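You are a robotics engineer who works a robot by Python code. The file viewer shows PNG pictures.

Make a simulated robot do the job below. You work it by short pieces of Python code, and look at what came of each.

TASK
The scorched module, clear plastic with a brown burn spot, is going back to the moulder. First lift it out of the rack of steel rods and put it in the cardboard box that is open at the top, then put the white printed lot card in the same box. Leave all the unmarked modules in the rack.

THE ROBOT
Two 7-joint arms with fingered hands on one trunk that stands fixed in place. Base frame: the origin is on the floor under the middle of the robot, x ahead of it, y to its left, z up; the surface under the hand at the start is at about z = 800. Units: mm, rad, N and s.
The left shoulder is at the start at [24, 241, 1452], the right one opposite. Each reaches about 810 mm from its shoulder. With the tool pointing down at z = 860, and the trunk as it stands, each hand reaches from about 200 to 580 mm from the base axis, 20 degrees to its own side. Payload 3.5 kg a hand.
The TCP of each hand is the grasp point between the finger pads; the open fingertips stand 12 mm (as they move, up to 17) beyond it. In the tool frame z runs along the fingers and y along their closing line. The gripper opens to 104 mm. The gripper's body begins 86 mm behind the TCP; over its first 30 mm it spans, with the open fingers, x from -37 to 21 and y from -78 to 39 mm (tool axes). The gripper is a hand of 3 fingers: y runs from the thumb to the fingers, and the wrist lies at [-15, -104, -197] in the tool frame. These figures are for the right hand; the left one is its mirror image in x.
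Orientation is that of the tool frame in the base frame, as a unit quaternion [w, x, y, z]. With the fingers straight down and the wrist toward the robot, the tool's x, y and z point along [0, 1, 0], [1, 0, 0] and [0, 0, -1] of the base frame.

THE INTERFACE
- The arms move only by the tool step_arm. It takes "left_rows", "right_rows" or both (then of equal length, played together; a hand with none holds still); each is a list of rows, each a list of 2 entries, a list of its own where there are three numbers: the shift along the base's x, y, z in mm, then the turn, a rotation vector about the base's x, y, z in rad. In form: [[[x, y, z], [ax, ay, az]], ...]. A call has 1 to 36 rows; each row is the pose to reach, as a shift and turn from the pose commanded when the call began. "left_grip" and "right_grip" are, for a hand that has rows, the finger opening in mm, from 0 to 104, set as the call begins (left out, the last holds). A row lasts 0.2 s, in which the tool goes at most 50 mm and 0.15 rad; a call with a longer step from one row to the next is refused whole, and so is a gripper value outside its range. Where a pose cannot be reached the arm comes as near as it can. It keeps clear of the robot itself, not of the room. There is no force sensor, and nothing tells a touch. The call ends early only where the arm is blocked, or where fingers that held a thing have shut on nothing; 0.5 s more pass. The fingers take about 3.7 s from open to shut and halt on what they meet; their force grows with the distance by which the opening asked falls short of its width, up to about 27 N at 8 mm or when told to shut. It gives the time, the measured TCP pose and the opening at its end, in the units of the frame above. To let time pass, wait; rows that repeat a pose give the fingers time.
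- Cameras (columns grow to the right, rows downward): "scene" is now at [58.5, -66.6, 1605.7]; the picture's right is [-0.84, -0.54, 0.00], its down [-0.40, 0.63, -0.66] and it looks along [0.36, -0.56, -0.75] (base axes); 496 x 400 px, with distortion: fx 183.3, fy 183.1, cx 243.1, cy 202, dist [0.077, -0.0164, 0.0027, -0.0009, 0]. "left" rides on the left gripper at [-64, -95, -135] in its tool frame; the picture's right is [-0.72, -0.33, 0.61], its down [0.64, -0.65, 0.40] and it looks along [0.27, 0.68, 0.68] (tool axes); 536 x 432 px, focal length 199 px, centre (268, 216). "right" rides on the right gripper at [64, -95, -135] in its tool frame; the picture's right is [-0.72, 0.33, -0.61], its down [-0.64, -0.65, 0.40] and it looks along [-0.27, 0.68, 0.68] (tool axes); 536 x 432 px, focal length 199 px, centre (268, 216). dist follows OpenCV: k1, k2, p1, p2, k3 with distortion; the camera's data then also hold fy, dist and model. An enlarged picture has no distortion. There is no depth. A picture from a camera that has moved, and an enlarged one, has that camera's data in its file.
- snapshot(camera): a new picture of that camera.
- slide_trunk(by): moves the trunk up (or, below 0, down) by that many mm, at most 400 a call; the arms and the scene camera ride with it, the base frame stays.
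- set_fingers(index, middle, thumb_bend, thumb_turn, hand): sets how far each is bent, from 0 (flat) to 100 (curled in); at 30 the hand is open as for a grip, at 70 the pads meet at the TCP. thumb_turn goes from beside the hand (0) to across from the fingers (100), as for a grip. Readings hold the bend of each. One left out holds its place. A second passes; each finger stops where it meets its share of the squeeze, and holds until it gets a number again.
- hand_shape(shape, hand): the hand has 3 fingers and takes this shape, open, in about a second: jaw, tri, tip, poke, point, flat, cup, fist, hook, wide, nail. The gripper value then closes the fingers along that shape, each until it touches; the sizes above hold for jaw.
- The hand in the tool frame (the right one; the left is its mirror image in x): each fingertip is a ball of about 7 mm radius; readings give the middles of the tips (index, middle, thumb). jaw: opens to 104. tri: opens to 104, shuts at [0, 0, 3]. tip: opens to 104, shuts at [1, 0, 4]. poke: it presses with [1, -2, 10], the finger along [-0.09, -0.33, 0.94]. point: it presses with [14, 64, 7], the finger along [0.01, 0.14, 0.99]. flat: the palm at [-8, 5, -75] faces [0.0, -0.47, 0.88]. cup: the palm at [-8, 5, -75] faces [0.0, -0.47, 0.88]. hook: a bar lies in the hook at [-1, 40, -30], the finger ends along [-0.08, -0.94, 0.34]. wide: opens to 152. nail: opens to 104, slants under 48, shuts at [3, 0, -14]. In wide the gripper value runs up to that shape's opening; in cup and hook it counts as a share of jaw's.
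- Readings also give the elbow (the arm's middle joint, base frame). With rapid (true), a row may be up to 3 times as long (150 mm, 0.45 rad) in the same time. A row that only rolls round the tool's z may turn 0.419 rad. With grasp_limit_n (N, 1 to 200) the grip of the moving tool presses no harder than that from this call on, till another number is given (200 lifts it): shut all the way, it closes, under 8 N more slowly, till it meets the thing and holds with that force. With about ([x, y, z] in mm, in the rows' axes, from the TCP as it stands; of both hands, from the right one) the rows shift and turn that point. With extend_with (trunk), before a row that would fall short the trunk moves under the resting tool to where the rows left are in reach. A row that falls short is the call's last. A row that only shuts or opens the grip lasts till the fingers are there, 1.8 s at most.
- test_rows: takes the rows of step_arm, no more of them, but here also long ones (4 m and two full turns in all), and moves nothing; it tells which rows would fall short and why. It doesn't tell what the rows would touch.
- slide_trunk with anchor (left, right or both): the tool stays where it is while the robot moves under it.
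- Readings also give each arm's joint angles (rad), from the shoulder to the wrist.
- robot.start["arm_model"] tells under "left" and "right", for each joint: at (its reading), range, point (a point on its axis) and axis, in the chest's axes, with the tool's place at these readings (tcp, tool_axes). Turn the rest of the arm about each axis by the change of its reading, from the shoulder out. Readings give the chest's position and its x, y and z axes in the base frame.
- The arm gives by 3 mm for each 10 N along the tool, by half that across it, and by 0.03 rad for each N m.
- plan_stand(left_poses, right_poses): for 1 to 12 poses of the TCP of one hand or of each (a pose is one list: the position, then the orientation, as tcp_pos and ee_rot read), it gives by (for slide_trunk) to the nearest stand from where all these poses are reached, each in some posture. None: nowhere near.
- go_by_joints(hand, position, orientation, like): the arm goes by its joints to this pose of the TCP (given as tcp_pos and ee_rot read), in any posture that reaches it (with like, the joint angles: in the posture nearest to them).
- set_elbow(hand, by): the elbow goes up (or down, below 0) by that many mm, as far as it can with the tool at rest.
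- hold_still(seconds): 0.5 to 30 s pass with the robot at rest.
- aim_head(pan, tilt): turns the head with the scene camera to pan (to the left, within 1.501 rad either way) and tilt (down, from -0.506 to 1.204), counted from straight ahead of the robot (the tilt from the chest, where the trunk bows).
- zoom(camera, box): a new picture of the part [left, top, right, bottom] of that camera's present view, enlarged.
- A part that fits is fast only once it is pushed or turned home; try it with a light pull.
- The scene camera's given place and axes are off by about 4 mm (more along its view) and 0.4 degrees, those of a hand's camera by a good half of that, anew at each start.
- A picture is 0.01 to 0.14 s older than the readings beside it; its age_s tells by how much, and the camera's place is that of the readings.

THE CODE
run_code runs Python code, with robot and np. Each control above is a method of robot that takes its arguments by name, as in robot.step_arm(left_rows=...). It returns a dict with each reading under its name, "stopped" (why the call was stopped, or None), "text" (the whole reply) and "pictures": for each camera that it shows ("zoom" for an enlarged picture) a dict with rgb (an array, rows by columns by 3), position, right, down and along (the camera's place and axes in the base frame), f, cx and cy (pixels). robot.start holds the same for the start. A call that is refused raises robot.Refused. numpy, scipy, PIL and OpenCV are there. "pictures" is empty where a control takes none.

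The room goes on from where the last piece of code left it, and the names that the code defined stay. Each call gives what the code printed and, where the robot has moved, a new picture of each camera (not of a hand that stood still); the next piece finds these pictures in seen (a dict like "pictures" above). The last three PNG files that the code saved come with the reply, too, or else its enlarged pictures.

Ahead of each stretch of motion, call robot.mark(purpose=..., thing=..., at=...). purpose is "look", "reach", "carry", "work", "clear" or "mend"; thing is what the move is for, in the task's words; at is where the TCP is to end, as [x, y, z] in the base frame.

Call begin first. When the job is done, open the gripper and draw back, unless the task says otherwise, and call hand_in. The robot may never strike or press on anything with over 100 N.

Request:
begin()

```text
The code runs in /workdir/runs/start0.
t: 0.0
left_tcp_pos: [404.0, -67.8, 1434.9]
left_ee_rot: [0.0, 0.706, 0.708, 0.001]
left_opening: 103.5
left_shape: jaw
left_bend: [30.0, 30.0, 30.0, 97.0]
left_fingertips: [[-5.6, 58.9, 3.0], [11.1, 58.3, 3.6], [0.8, -58.9, 2.1]]
left_joint angles: [1.904, 0.007, -1.297, 1.623, 1.248, -1.845, 1.529]
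left_elbow: [309.0, 214.8, 1556.9]
right_tcp_pos: [361.5, -391.5, 1359.1]
right_ee_rot: [0.0, 0.707, 0.708, 0.0]
right_opening: 103.6
right_shape: jaw
right_bend: [30.0, 30.0, 30.0, 97.0]
right_fingertips: [[6.2, 57.6, 2.8], [-11.2, 59.0, 3.8], [-0.4, -59.6, 2.0]]
right_joint angles: [-0.028, 1.442, 0.532, 2.243, -1.747, 1.51, -2.539]
right_elbow: [47.7, -542.6, 1427.1]
trunk travel left (down, up): [-547.0, 207.0]
chest position: [4.7, -0.4, 1451.7]
chest axes: [[0.9999, 0.0004, -0.0124], [-0.0004, 1.0, 0.0], [0.0124, 0.0, 0.9999]]
head pan, tilt: [-1.0, 0.848]
at 0 s; pictures: scene, right, left
```

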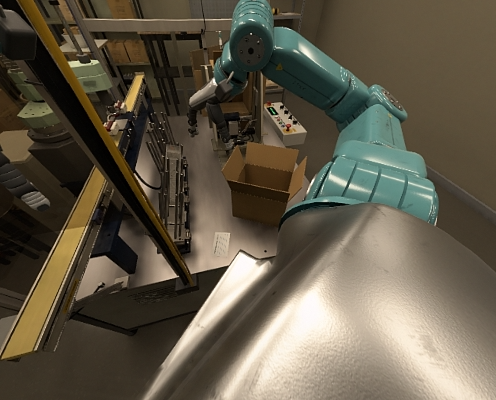

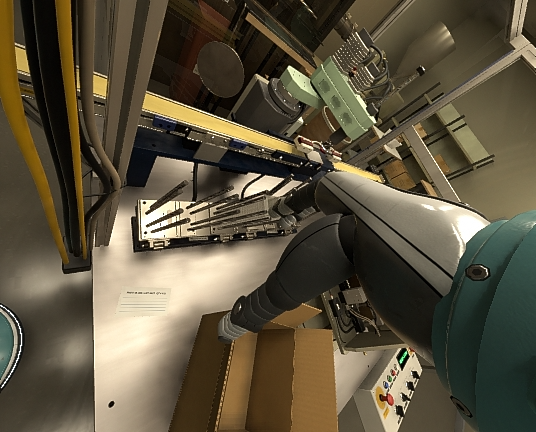

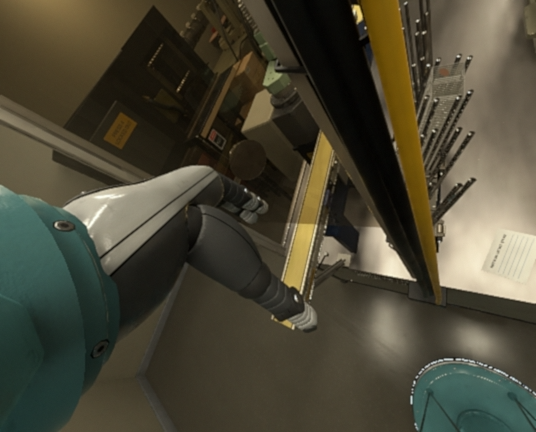

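```python
print(robot.start.keys())
for k,p in robot.start['pictures'].items():
    print(k,{a:b for a,b in p.items() if a!='rgb'})
print(robot.start['arm_model'])
z1=robot.zoom(camera='scene',box=[130,100,250,270])
z2=robot.zoom(camera='right',box=[120,150,320,290])
z3=robot.zoom(camera='left',box=[390,30,510,230])
```

```text
dict_keys(['stopped', 'text', 't', 'left_tcp_pos', 'left_ee_rot', 'left_opening', 'left_shape', 'left_bend', 'left_fingertips', 'left_joint angles', 'left_elbow', 'right_tcp_pos', 'right_ee_rot', 'right_opening', 'right_shape', 'right_bend', 'right_fingertips', 'right_joint angles', 'right_elbow', 'trunk travel left (down, up)', 'chest position', 'chest axes', 'head pan, tilt', 'pictures', 'arm_model'])
scene {'position': array([  58.5,  -66.6, 1605.7]), 'right': array([-0.8417, -0.54  ,  0.    ]), 'down': array([-0.4048,  0.6309, -0.6619]), 'along': array([ 0.3574, -0.5571, -0.7496]), 'f': 183.3, 'cx': 243.1, 'cy': 202.0, 'fy': 183.1, 'dist': array([ 0.077 , -0.0164,  0.0027, -0.0009,  0.    ]), 'model': 'radial', 'age_s': 0.045}
right {'position': array([ 267.7, -327.9, 1495. ]), 'right': array([ 0.3263, -0.7187,  0.614 ]), 'down': array([-0.651 , -0.6418, -0.4053]), 'along': array([ 0.6854, -0.2675, -0.6773]), 'f': 198.9, 'cx': 268.0, 'cy': 216.0, 'age_s': 0.025}
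left {'position': array([ 310.4, -133. , 1568.7]), 'right': array([-0.3251, -0.72  , -0.613 ]), 'down': array([-0.6553,  0.6389, -0.4029]), 'along': array([ 0.6818,  0.2707, -0.6795]), 'f': 198.9, 'cx': 268.0, 'cy': 216.0, 'age_s': 0.044}
{'left': {'at': [1.90363, 0.00681, -1.29695, 1.62385, 1.24826, -1.84569, 1.52838], 'range': [[-1.15192, 2.96706], [-0.40143, 2.56563], [-2.56563, 2.56563], [0.03491, 2.51327], [-2.86234, 2.86234], [-2.00713, 2.00713], [-3.00197, 3.00197]], 'point': [[20.0, 173.5, 0.0], [20.0, 240.5, 0.0], [105.5, 241.1, 29.6], [302.7, 214.9, 105.9], [317.9, 128.0, 137.1], [292.9, -54.1, 182.5], [326.5, -54.1, 139.0]], 'axis': [[0.0, -1.0, 0.0], [-0.3267, 0.0, 0.9451], [-0.9451, -0.0068, -0.3266], [0.3162, -0.2705, -0.9093], [0.1322, 0.9617, -0.2401], [-0.7907, -0.0438, -0.6106], [-0.6112, -0.0006, 0.7915]], 'slides': [False, False, False, False, False, False, False], 'tcp': [399.7, -69.1, -13.5], 'tool_axes': [[-0.0014, 1.0, -0.0003], [0.9999, 0.0014, 0.0118], [0.0118, -0.0003, -0.9999]]}, 'right': {'at': [-0.02845, 1.44112, 0.53267, 2.24222, -1.7476, 1.50988, -2.54015], 'range': [[-1.15192, 2.96706], [-0.40143, 2.56563], [-2.56563, 2.56563], [0.03491, 2.51327], [-2.86234, 2.86234], [-2.00713, 2.00713], [-3.00197, 3.00197]], 'point': [[20.0, -173.5, 0.0], [20.0, -240.5, 0.0], [19.7, -330.2, -11.7], [44.0, -541.5, -25.2], [120.9, -514.6, 21.0], [251.1, -407.5, 107.2], [284.7, -407.5, 63.7]], 'axis': [[0.0, -1.0, 0.0], [-0.9996, 0.0, 0.0285], [-0.0037, -0.9916, -0.1293], [-0.4832, -0.1114, 0.8684], [0.6878, 0.5654, 0.4553], [-0.4483, 0.8241, -0.3462], [0.6118, 0.0005, -0.791]], 'slides': [False, False, False, False, False, False, False], 'tcp': [358.0, -392.4, -88.8], 'tool_axes': [[-0.0009, 1.0, -0.0001], [0.9999, 0.0009, 0.0125], [0.0125, -0.0001, -0.9999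]]}}
at 0 s; pictures: 002_zoom.png, 003_zoom.png, 004_zoom.png
```

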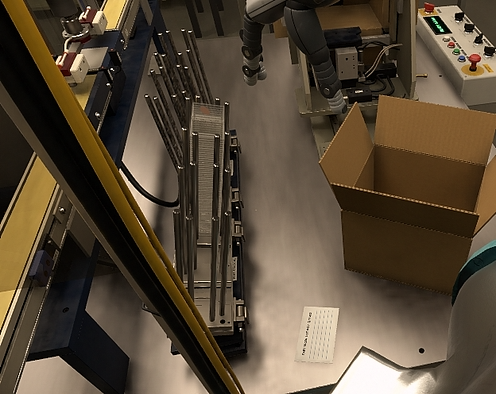

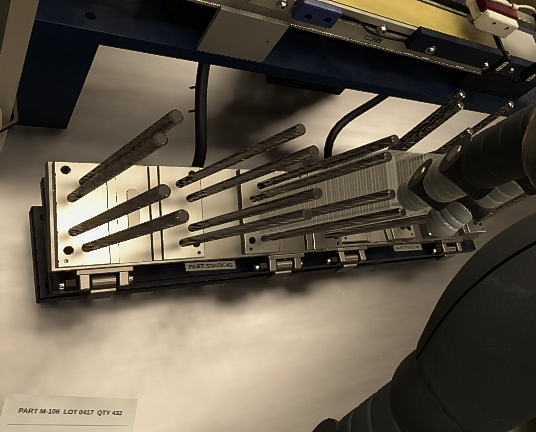

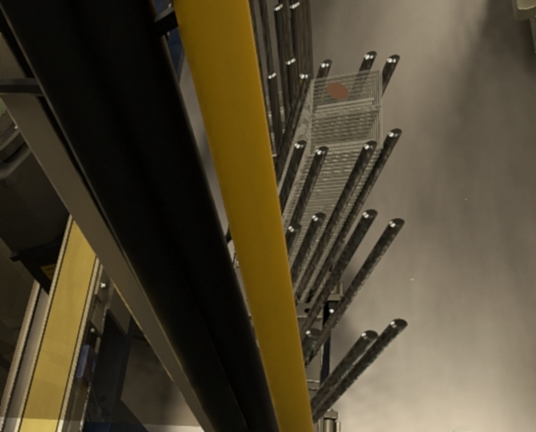

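```python
from PIL import Image
import cv2
def save(p,name,s=2):
    im=Image.fromarray(np.asarray(p['rgb']).astype('uint8'))
    im=im.resize((im.width*s,im.height*s),Image.BICUBIC); im.save(name)
def Z(cam,box,name=None,s=2):
    p=robot.zoom(camera=cam,box=box)['pictures']['zoom']
    if name: save(p,name,s)
    return p
zs=Z('scene',[145,115,205,175],'a.png')
zl=Z('left',[415,45,485,115],'b.png')
zr=Z('right',[230,170,320,240],'c.png')
for p in (zs,zl,zr): print({a:b for a,b in p.items() if a!='rgb'},p['rgb'].shape)
```

```text
{'position': array([  58.5,  -66.6, 1605.7]), 'right': array([-0.8417, -0.54  ,  0.    ]), 'down': array([-0.4048,  0.6309, -0.6619]), 'along': array([ 0.3574, -0.5571, -0.7496]), 'f': 1221.1, 'cx': 692.1, 'cy': 571.2, 'age_s': 0.045} (394, 496, 3)
{'position': array([ 310.4, -133. , 1568.7]), 'right': array([-0.3251, -0.72  , -0.613 ]), 'down': array([-0.6553,  0.6389, -0.4029]), 'along': array([ 0.6818,  0.2707, -0.6795]), 'f': 1227.6, 'cx': -855.2, 'cy': 1055.3, 'age_s': 0.044} (432, 536, 3)
{'position': array([ 267.7, -327.9, 1495. ]), 'right': array([ 0.3263, -0.7187,  0.614 ]), 'down': array([-0.651 , -0.6418, -0.4053]), 'along': array([ 0.6854, -0.2675, -0.6773]), 'f': 1184.7, 'cx': 226.3, 'cy': 281.5, 'age_s': 0.025} (432, 536, 3)
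at 0 s; pictures: a.png, b.png, c.png
```

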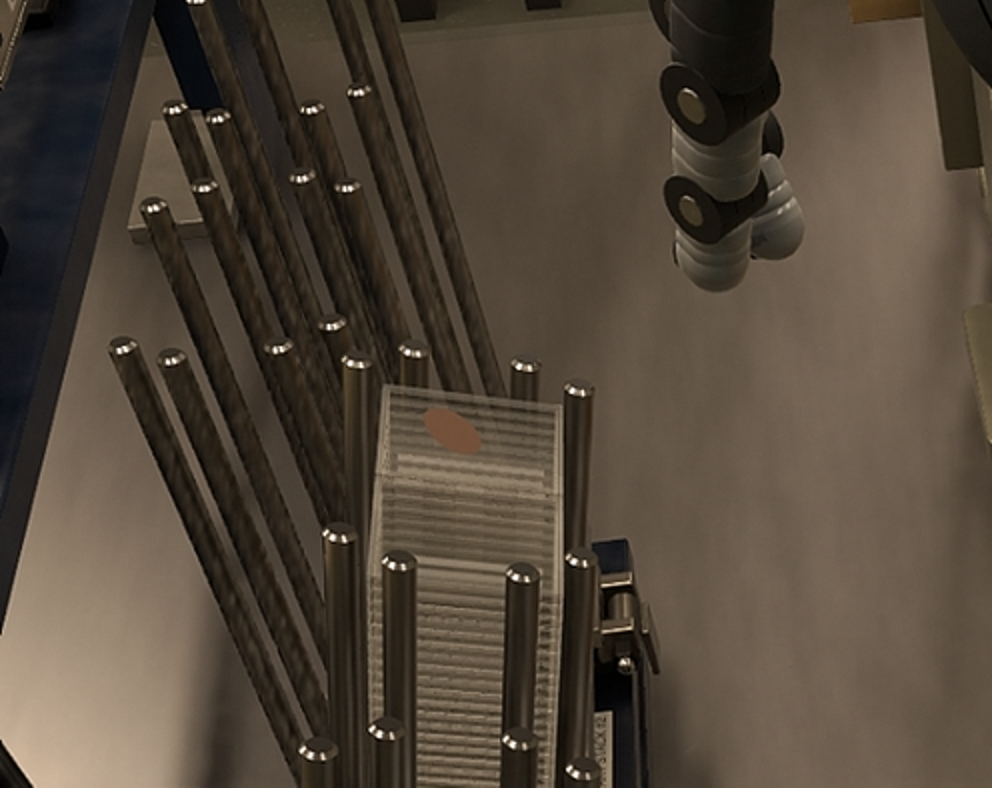

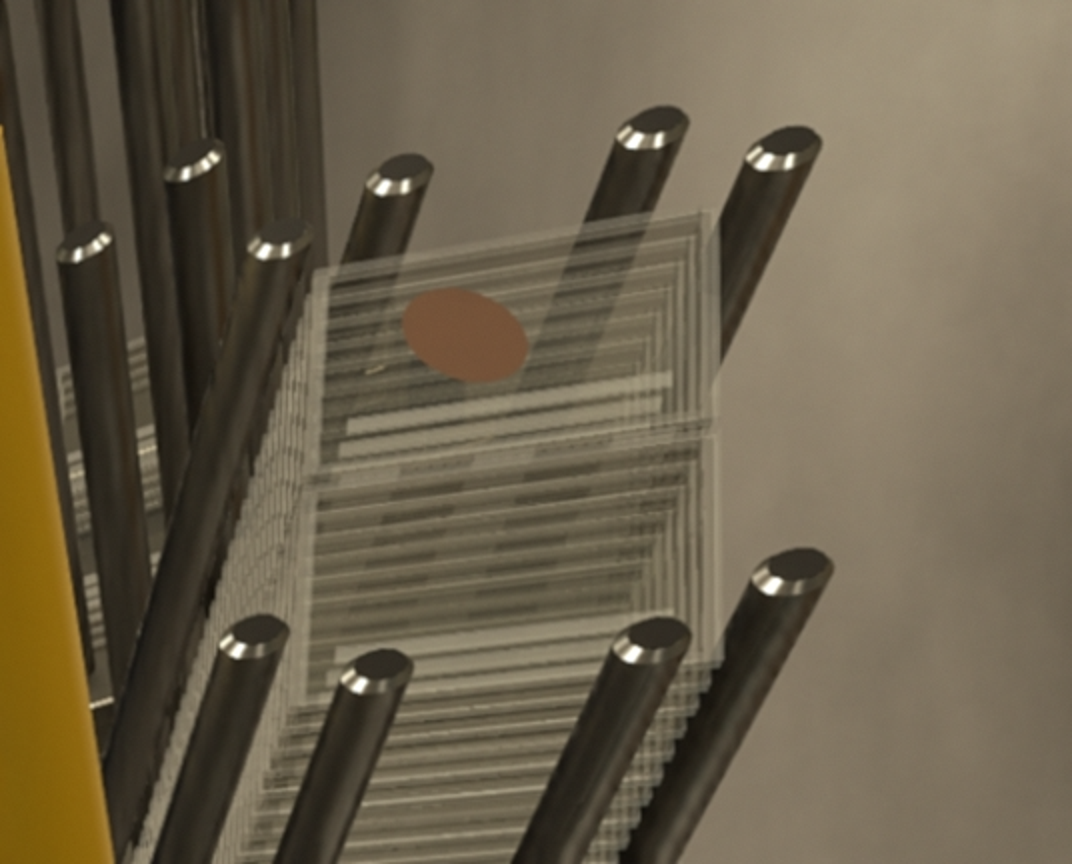

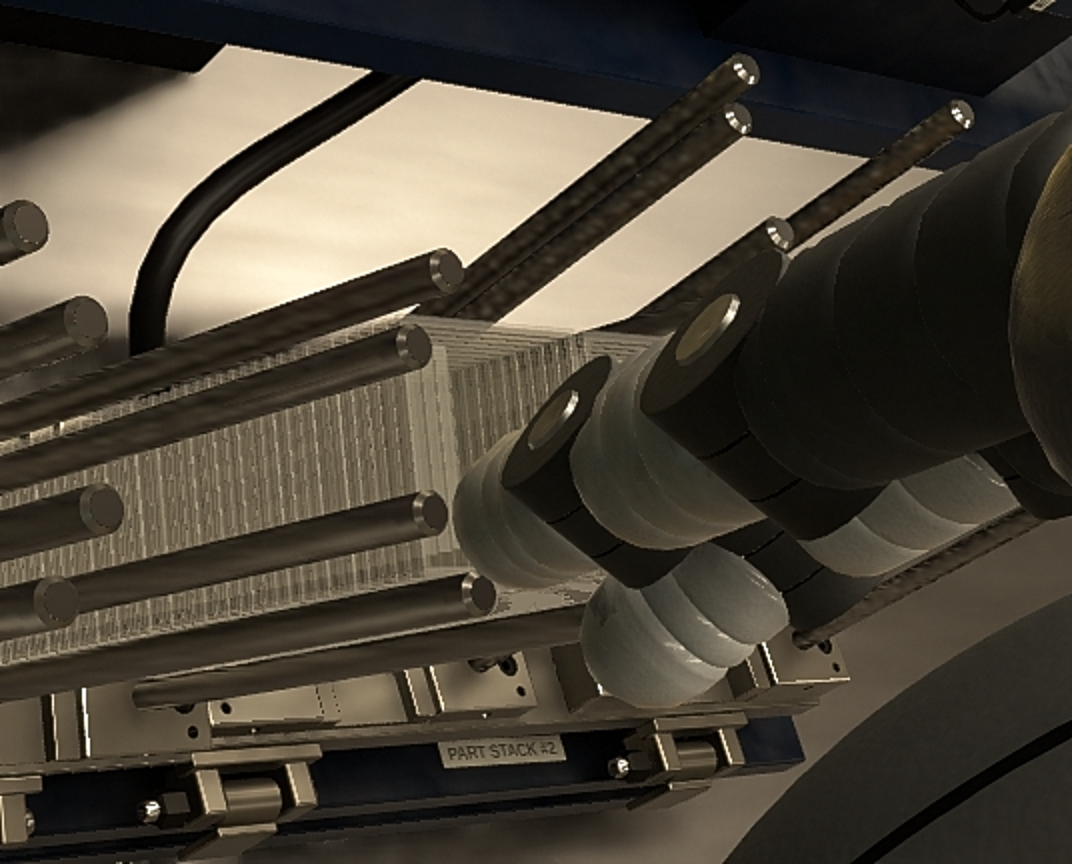

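```python
def ray(p,u,v,s=1):
    u=(u+0.5)/s-0.5; v=(v+0.5)/s-0.5
    if 'dist' in p:
        K=np.array([[p['f'],0,p['cx']],[0,p['fy'],p['cy']],[0,0,1]])
        x,y=cv2.undistortPoints(np.array([[[u,v]]],float),K,np.array(p['dist']))[0,0]
    else:
        x=(u-p['cx'])/p['f']; y=(v-p['cy'])/p['f']
    d=np.array(p['along'])+x*np.array(p['right'])+y*np.array(p['down'])
    return np.array(p['position'],float), d/np.linalg.norm(d)
def tri(*rays):
    A=np.zeros((3,3));b=np.zeros(3)
    for o,d in rays:
        M=np.eye(3)-np.outer(d,d);A+=M;b+=M@o
    X=np.linalg.solve(A,b)
    return X.round(1),[round(float(np.linalg.norm(np.cross(X-o,d))),1) for o,d in rays]
def onz(r,z):
    o,d=r; return (o+d*(z-o[2])/d[2]).round(1)
def proj(p,X,s=1):
    X=np.array(X,float)-p['position']
    c=np.array([X@p['right'],X@p['down'],X@p['along']])
    if 'dist' in p:
        K=np.array([[p['f'],0,p['cx']],[0,p['fy'],p['cy']],[0,0,1]])
        uv=cv2.projectPoints(c[None],np.zeros(3),np.zeros(3),K,np.array(p['dist']))[0][0,0]
    else: uv=np.array([p['cx']+p['f']*c[0]/c[2],p['cy']+p['f']*c[1]/c[2]])
    return (uv+0.5)*s-0.5
S=dict(A=(358,358),B=(412,348),C=(525,364),D=(578,387),E=(581,556),F=(522,570),G=(399,559),H=(339,532),spot=(453,431),c1=(384,384),c2=(563,405),c3=(563,495),c4=(376,473))
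L=dict(A=(281,238),B=(401,170),C=(654,123),D=(785,143),E=(794,566),F=(653,635),G=(378,666),H=(256,632),spot=(465,335),c1=(314,269),c2=(711,208),c3=(714,417),c4=(304,473))
R=dict(H=(447,271),G=(415,346),F=(431,512),E=(479,594))
P={}
for k in S:
    rs=[ray(zs,*S[k],2),ray(zl,*L[k],2)]
    print(k,tri(*rs),end=' ')
    if k in R: rs.append(ray(zr,*R[k],2)); print(tri(*rs),tri(*rs[1:]),end='')
    P[k]=tri(*rs)[0];print()
save(robot.start['pictures']['scene'],'a.png',3);save(robot.start['pictures']['right'],'b.png',3);save(robot.start['pictures']['left'],'c.png',3)
```

```text
A (array([ 708. , -478.8, 1191.8]), [1.0, 1.0]) 
B (array([ 703.3, -496. , 1188.8]), [1.5, 1.5]) 
C (array([ 683.1, -521.2, 1177. ]), [1.5, 1.5]) 
D (array([ 664.3, -524.7, 1172.7]), [1.3, 1.3]) 
E (array([ 599.8, -460.5, 1169.3]), [1.1, 1.1]) (array([ 606. , -467.2, 1161.6]), [2.8, 1.0, 2.1]) (array([ 606.4, -469.2, 1159.6]), [0.7, 0.7])
F (array([ 602.7, -440.9, 1174.8]), [1.1, 1.1]) (array([ 609.1, -447.4, 1167. ]), [2.7, 0.9, 2.0]) (array([ 609.3, -449.1, 1165.2]), [0.7, 0.7])
G (array([ 626.4, -418.4, 1183.2]), [1.4, 1.4]) (array([ 633.1, -424.1, 1175.9]), [2.6, 1.3, 1.6]) (array([ 632.4, -425.2, 1175.5]), [0.7, 0.7])
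H (array([ 644.4, -414.1, 1188.6]), [1.6, 1.6]) (array([ 652.6, -420.6, 1180.3]), [2.8, 1.6, 1.6]) (array([ 651.4, -421.6, 1180.3]), [0.6, 0.6])
spot (array([ 679.3, -484.5, 1172.4]), [1.1, 1.1]) 
c1 (array([ 710.7, -486.5, 1178. ]), [1.2, 1.2]) 
c2 (array([ 673.3, -522.9, 1162.9]), [0.2, 0.2]) 
c3 (array([ 640.4, -489.7, 1159.7]), [1.0, 1.0]) 
c4 (array([ 675.3, -451.1, 1177. ]), [1.4, 1.4])
at 0 s; pictures: a.png, b.png, c.png
```

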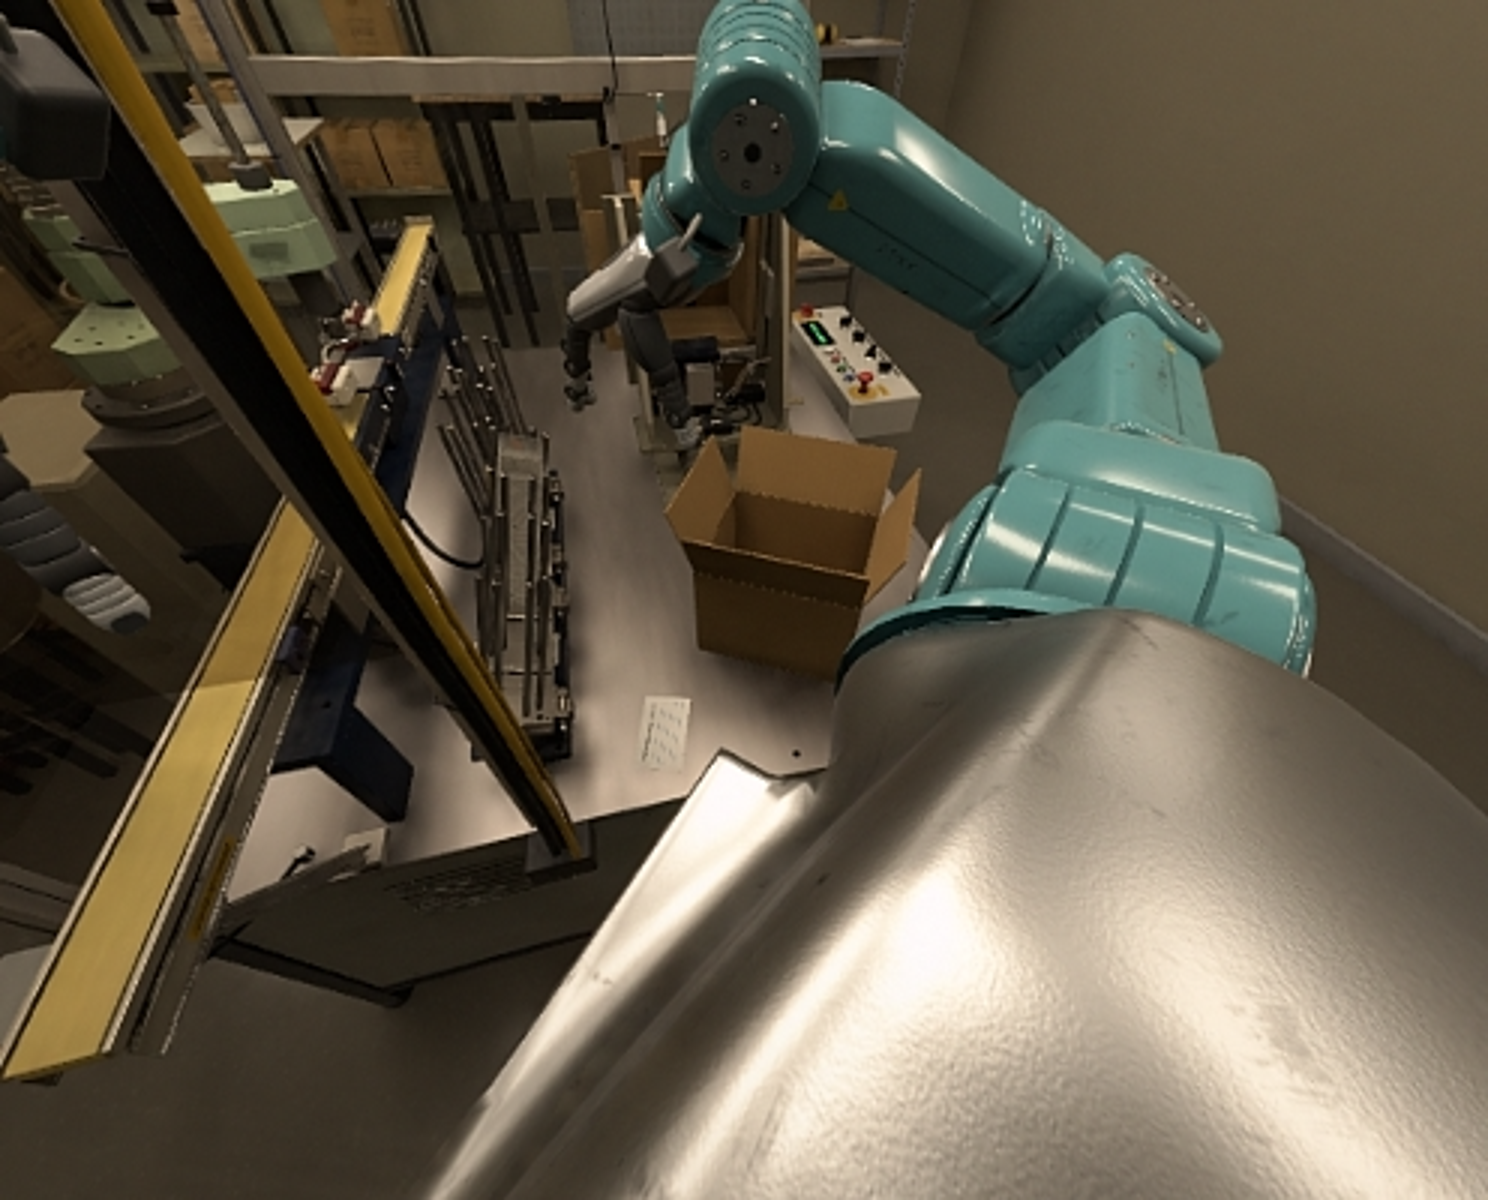

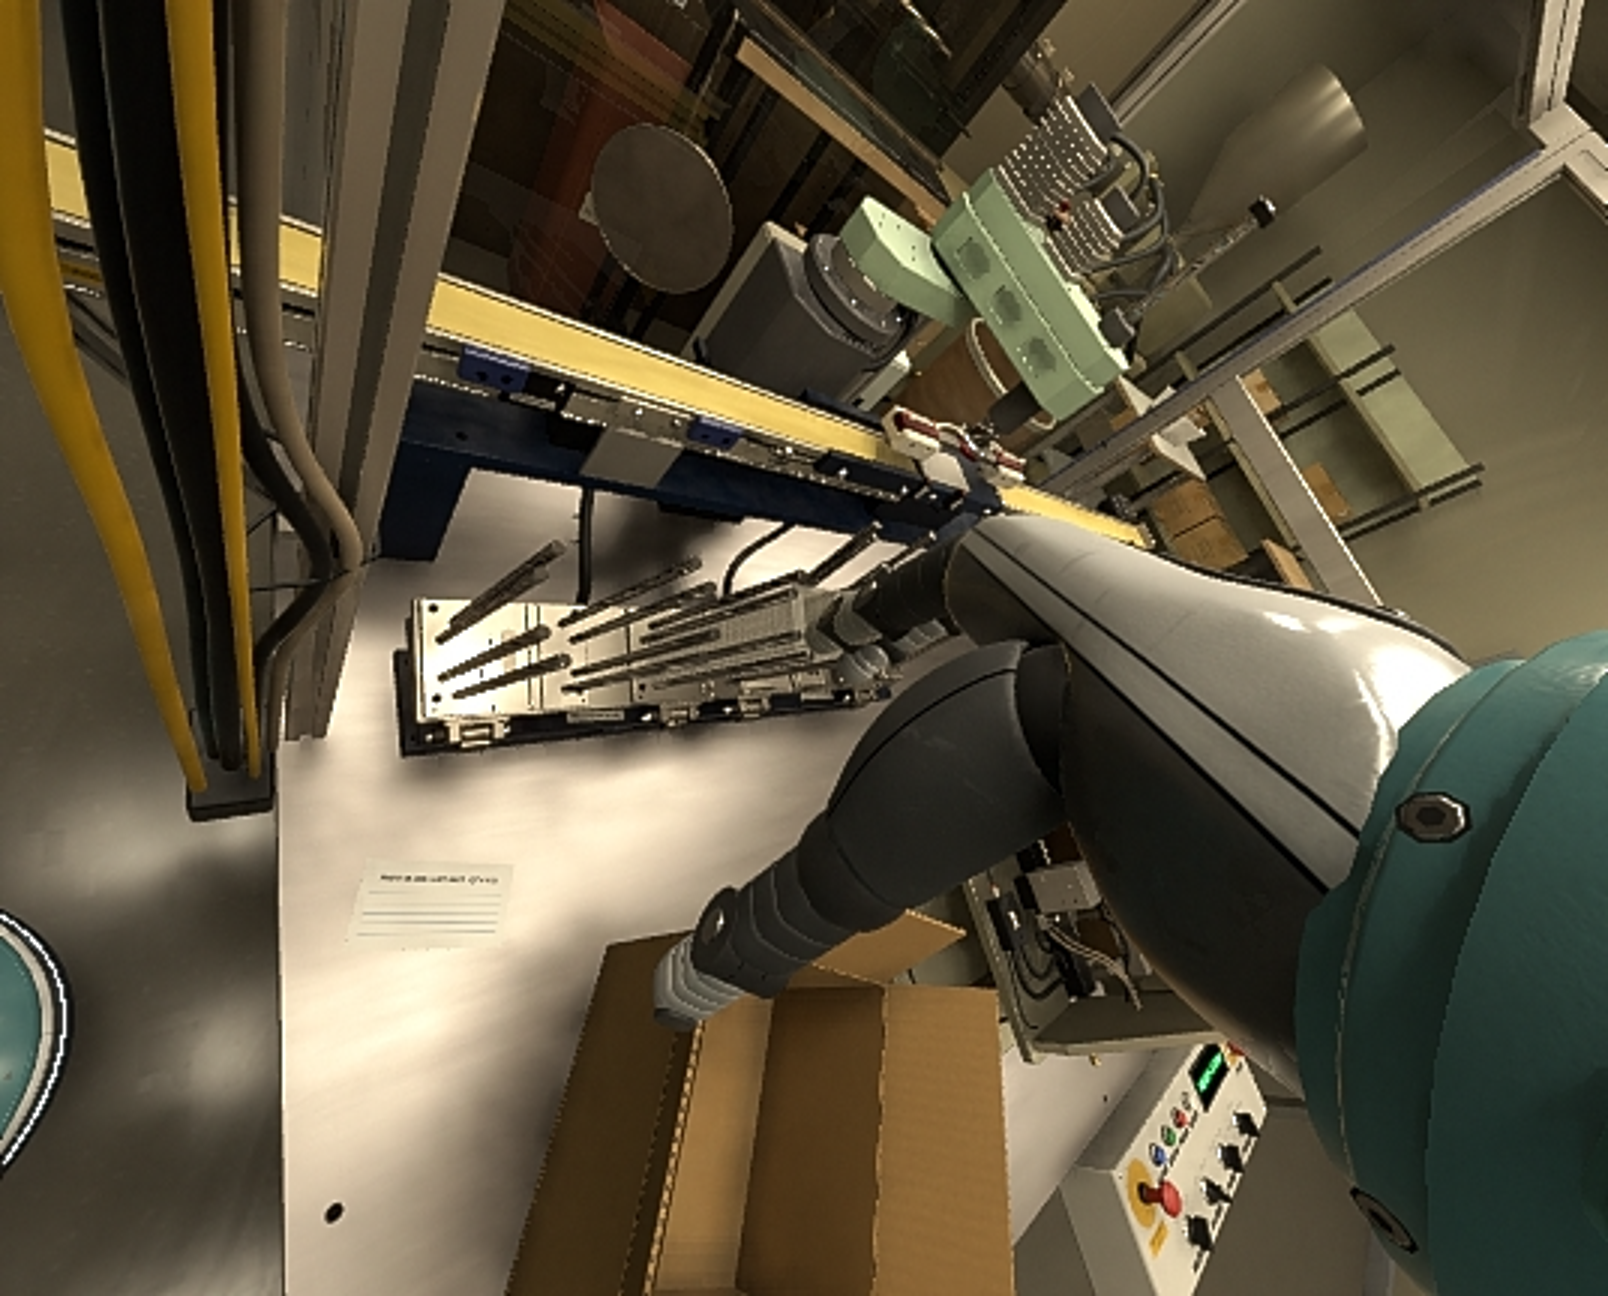

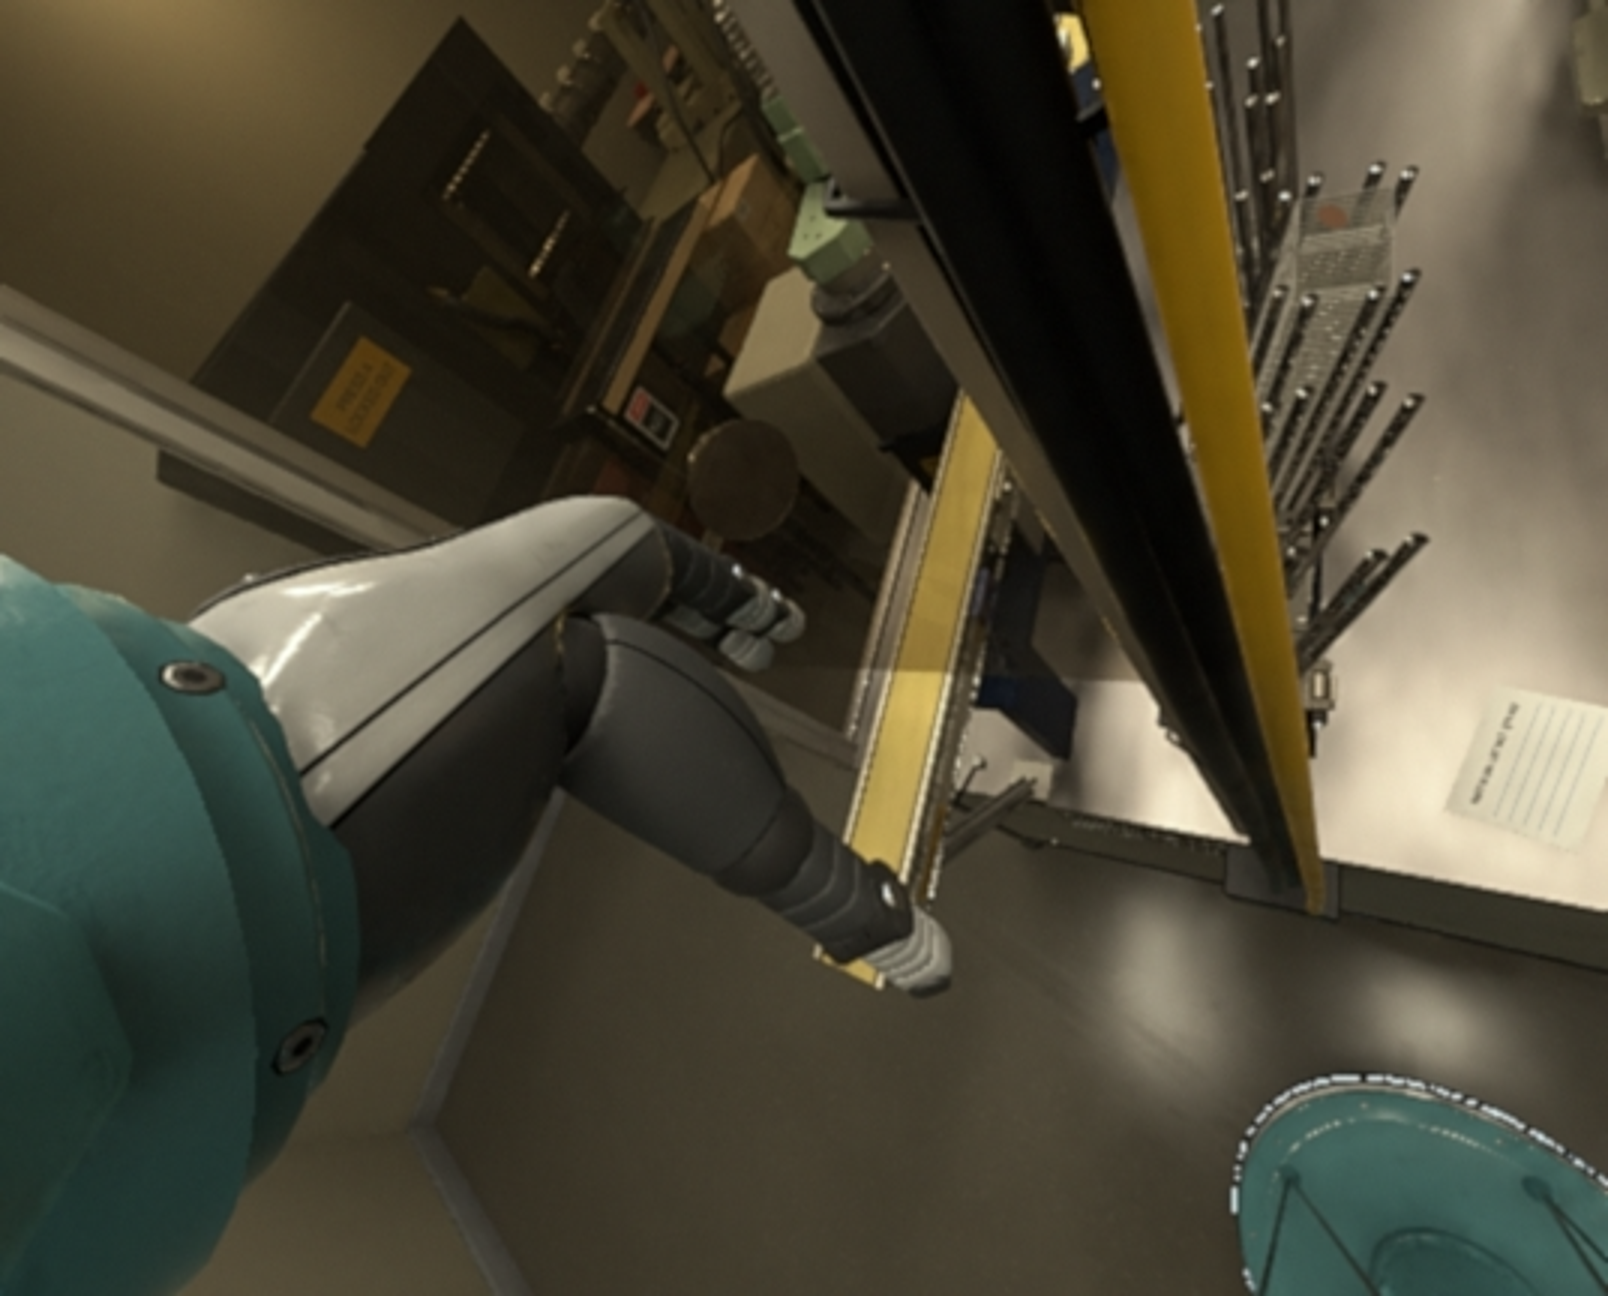

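```python
zs2=Z('scene',[160,138,190,168],'a.png',3)
zl2=Z('left',[425,55,475,105],'b.png',3)
zs3=Z('scene',[140,165,210,255],'c.png',3)
```

```text
at 0 s; pictures: a.png, b.png, c.png
```

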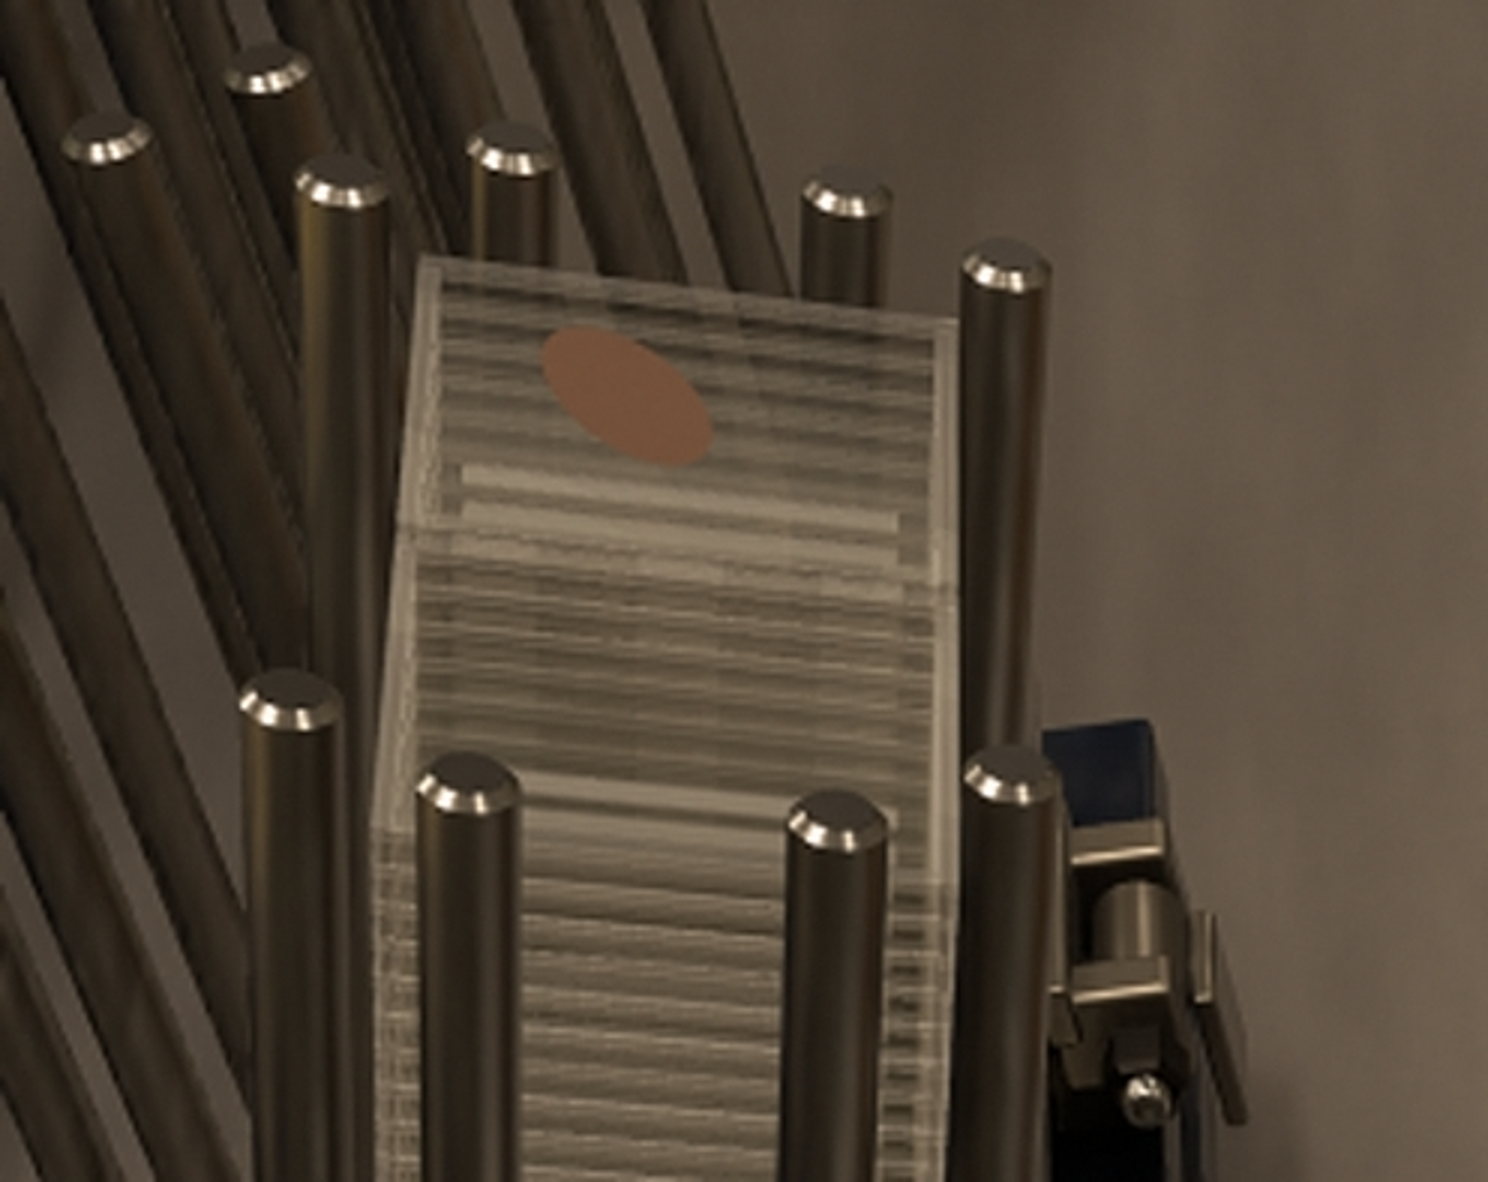

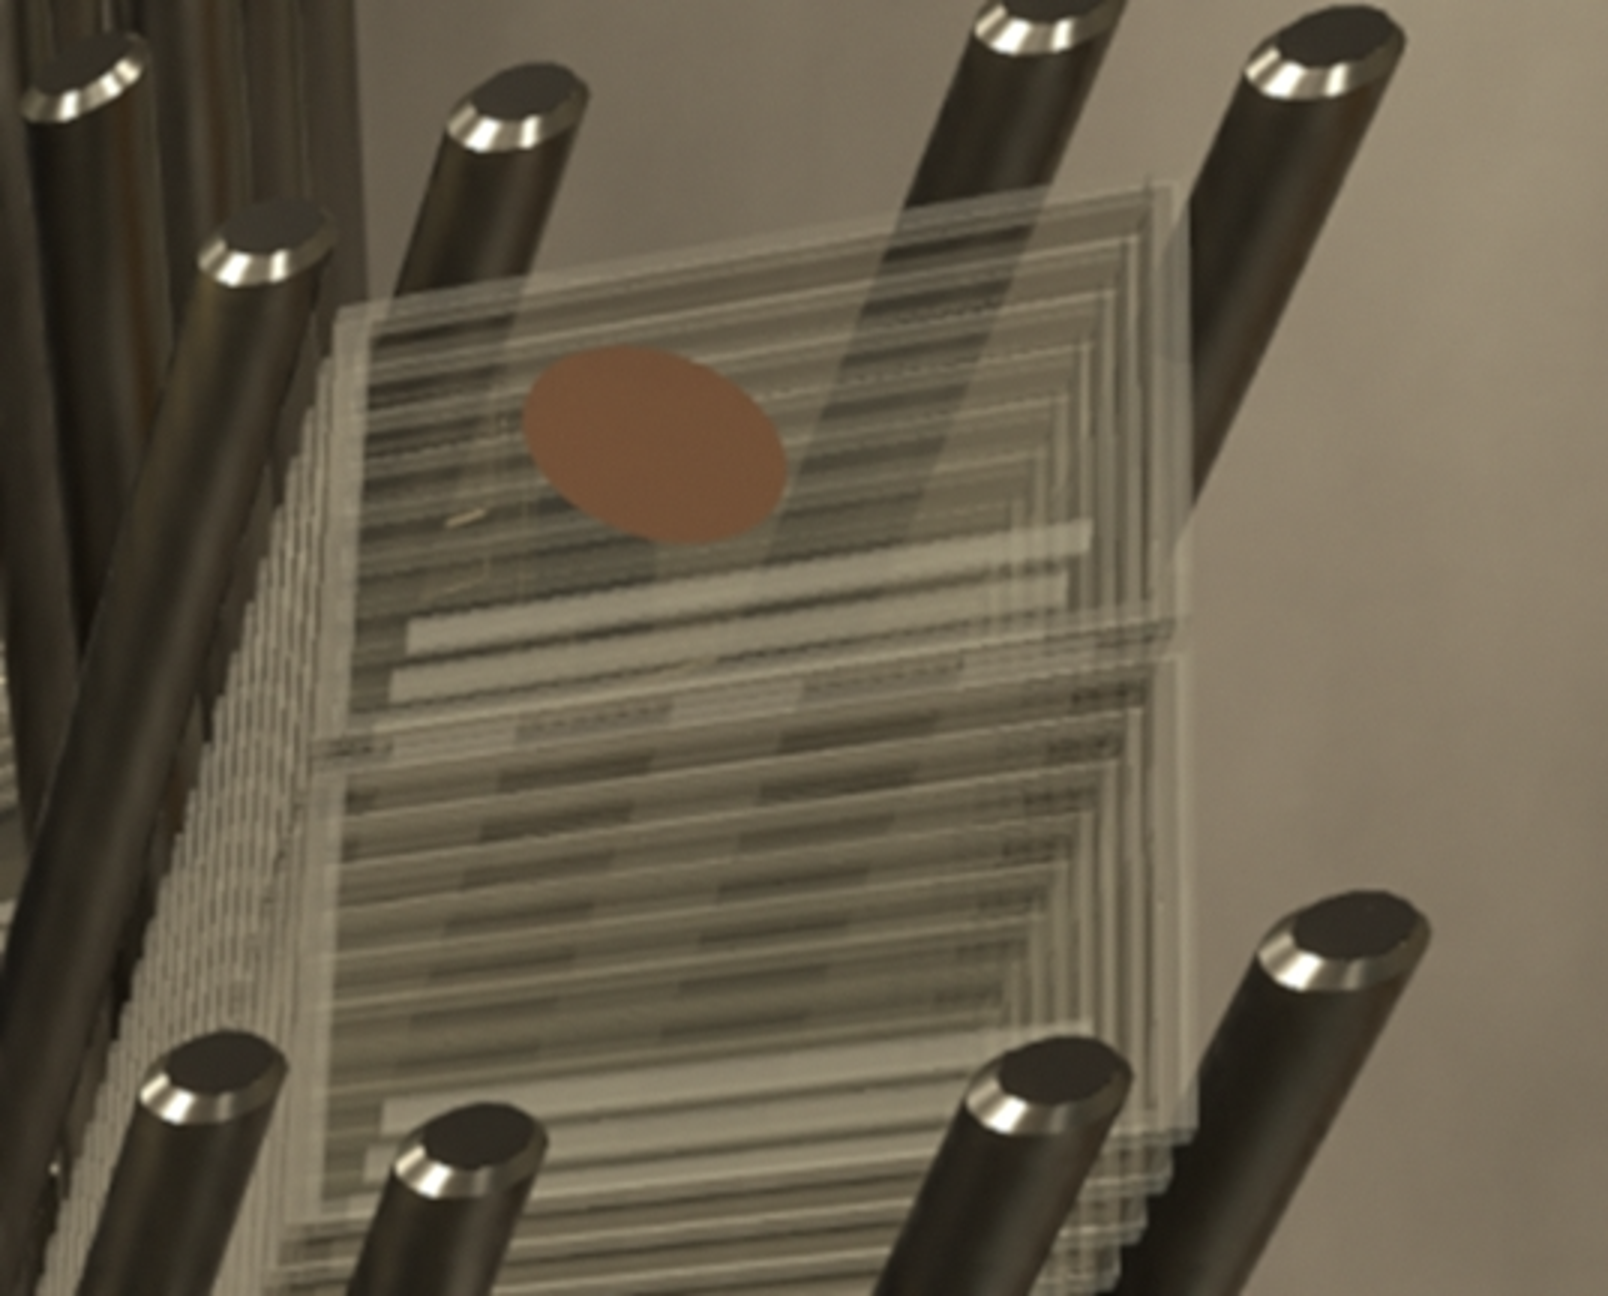

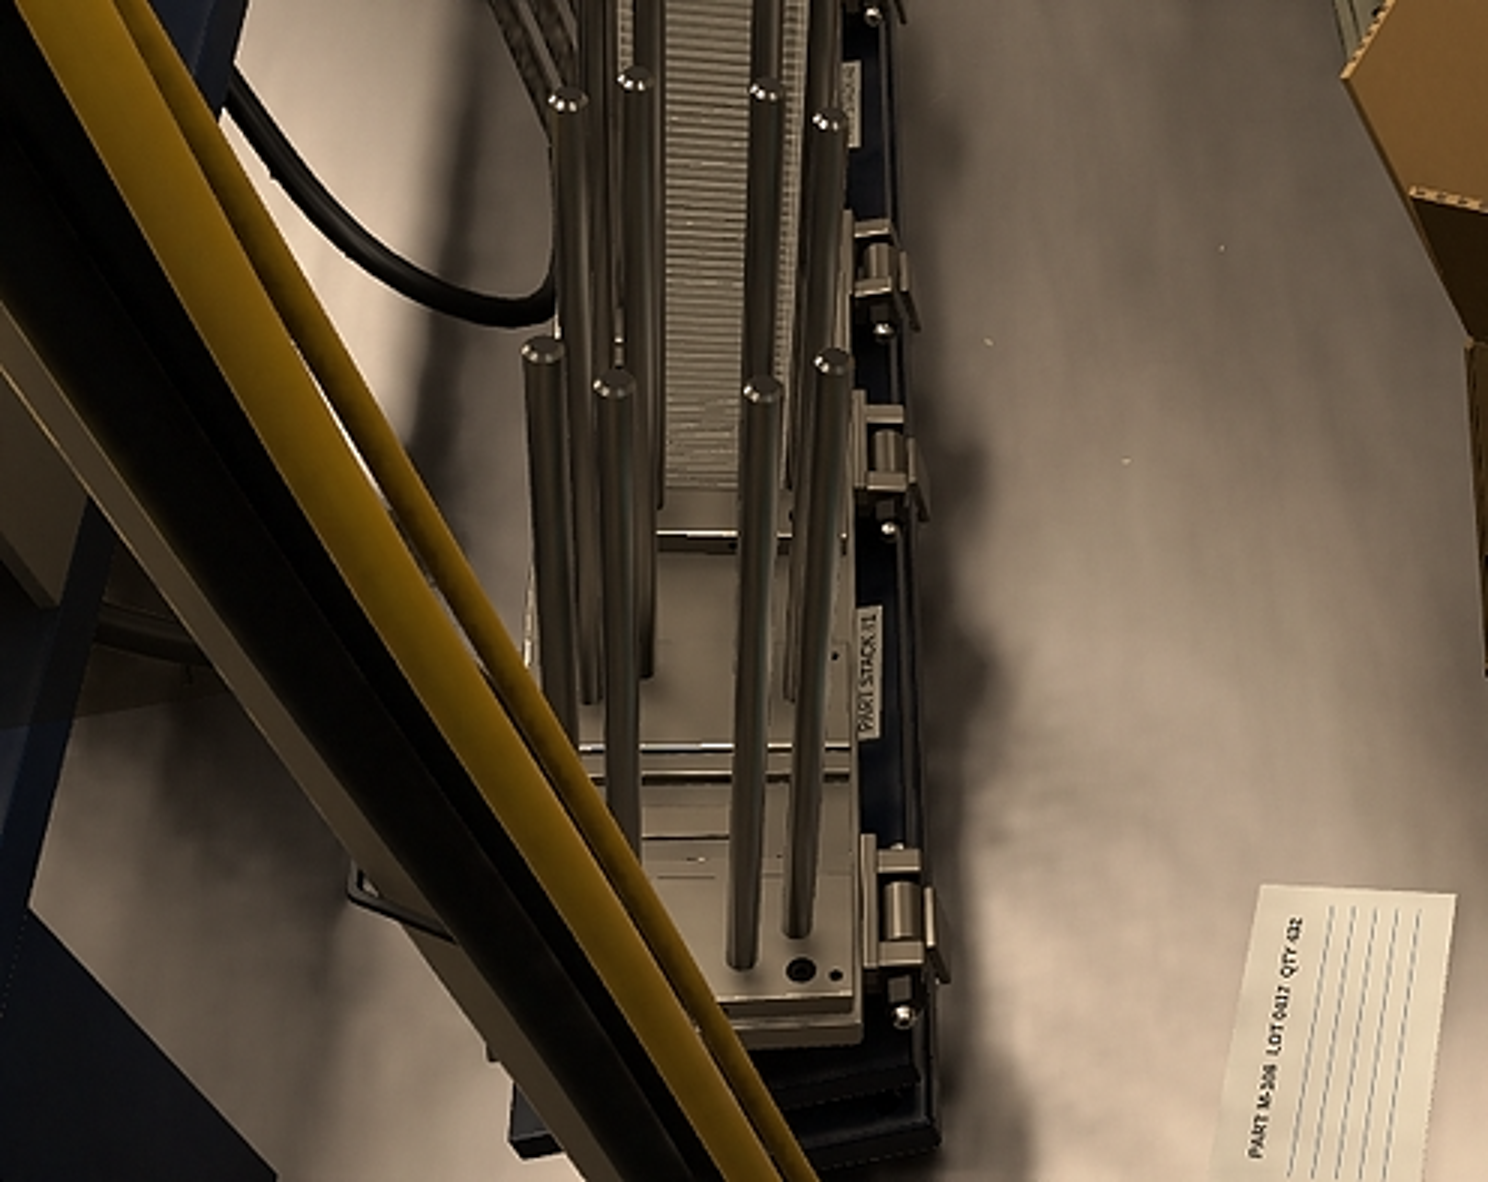

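```python
cs=Z('scene',[185,222,255,292],'a.png',2)
cr=Z('right',[85,265,185,345],'b.png',2)
cl=Z('left',[436,220,536,320],'c.png',2)
```

```text
at 0 s; pictures: a.png, b.png, c.png
```

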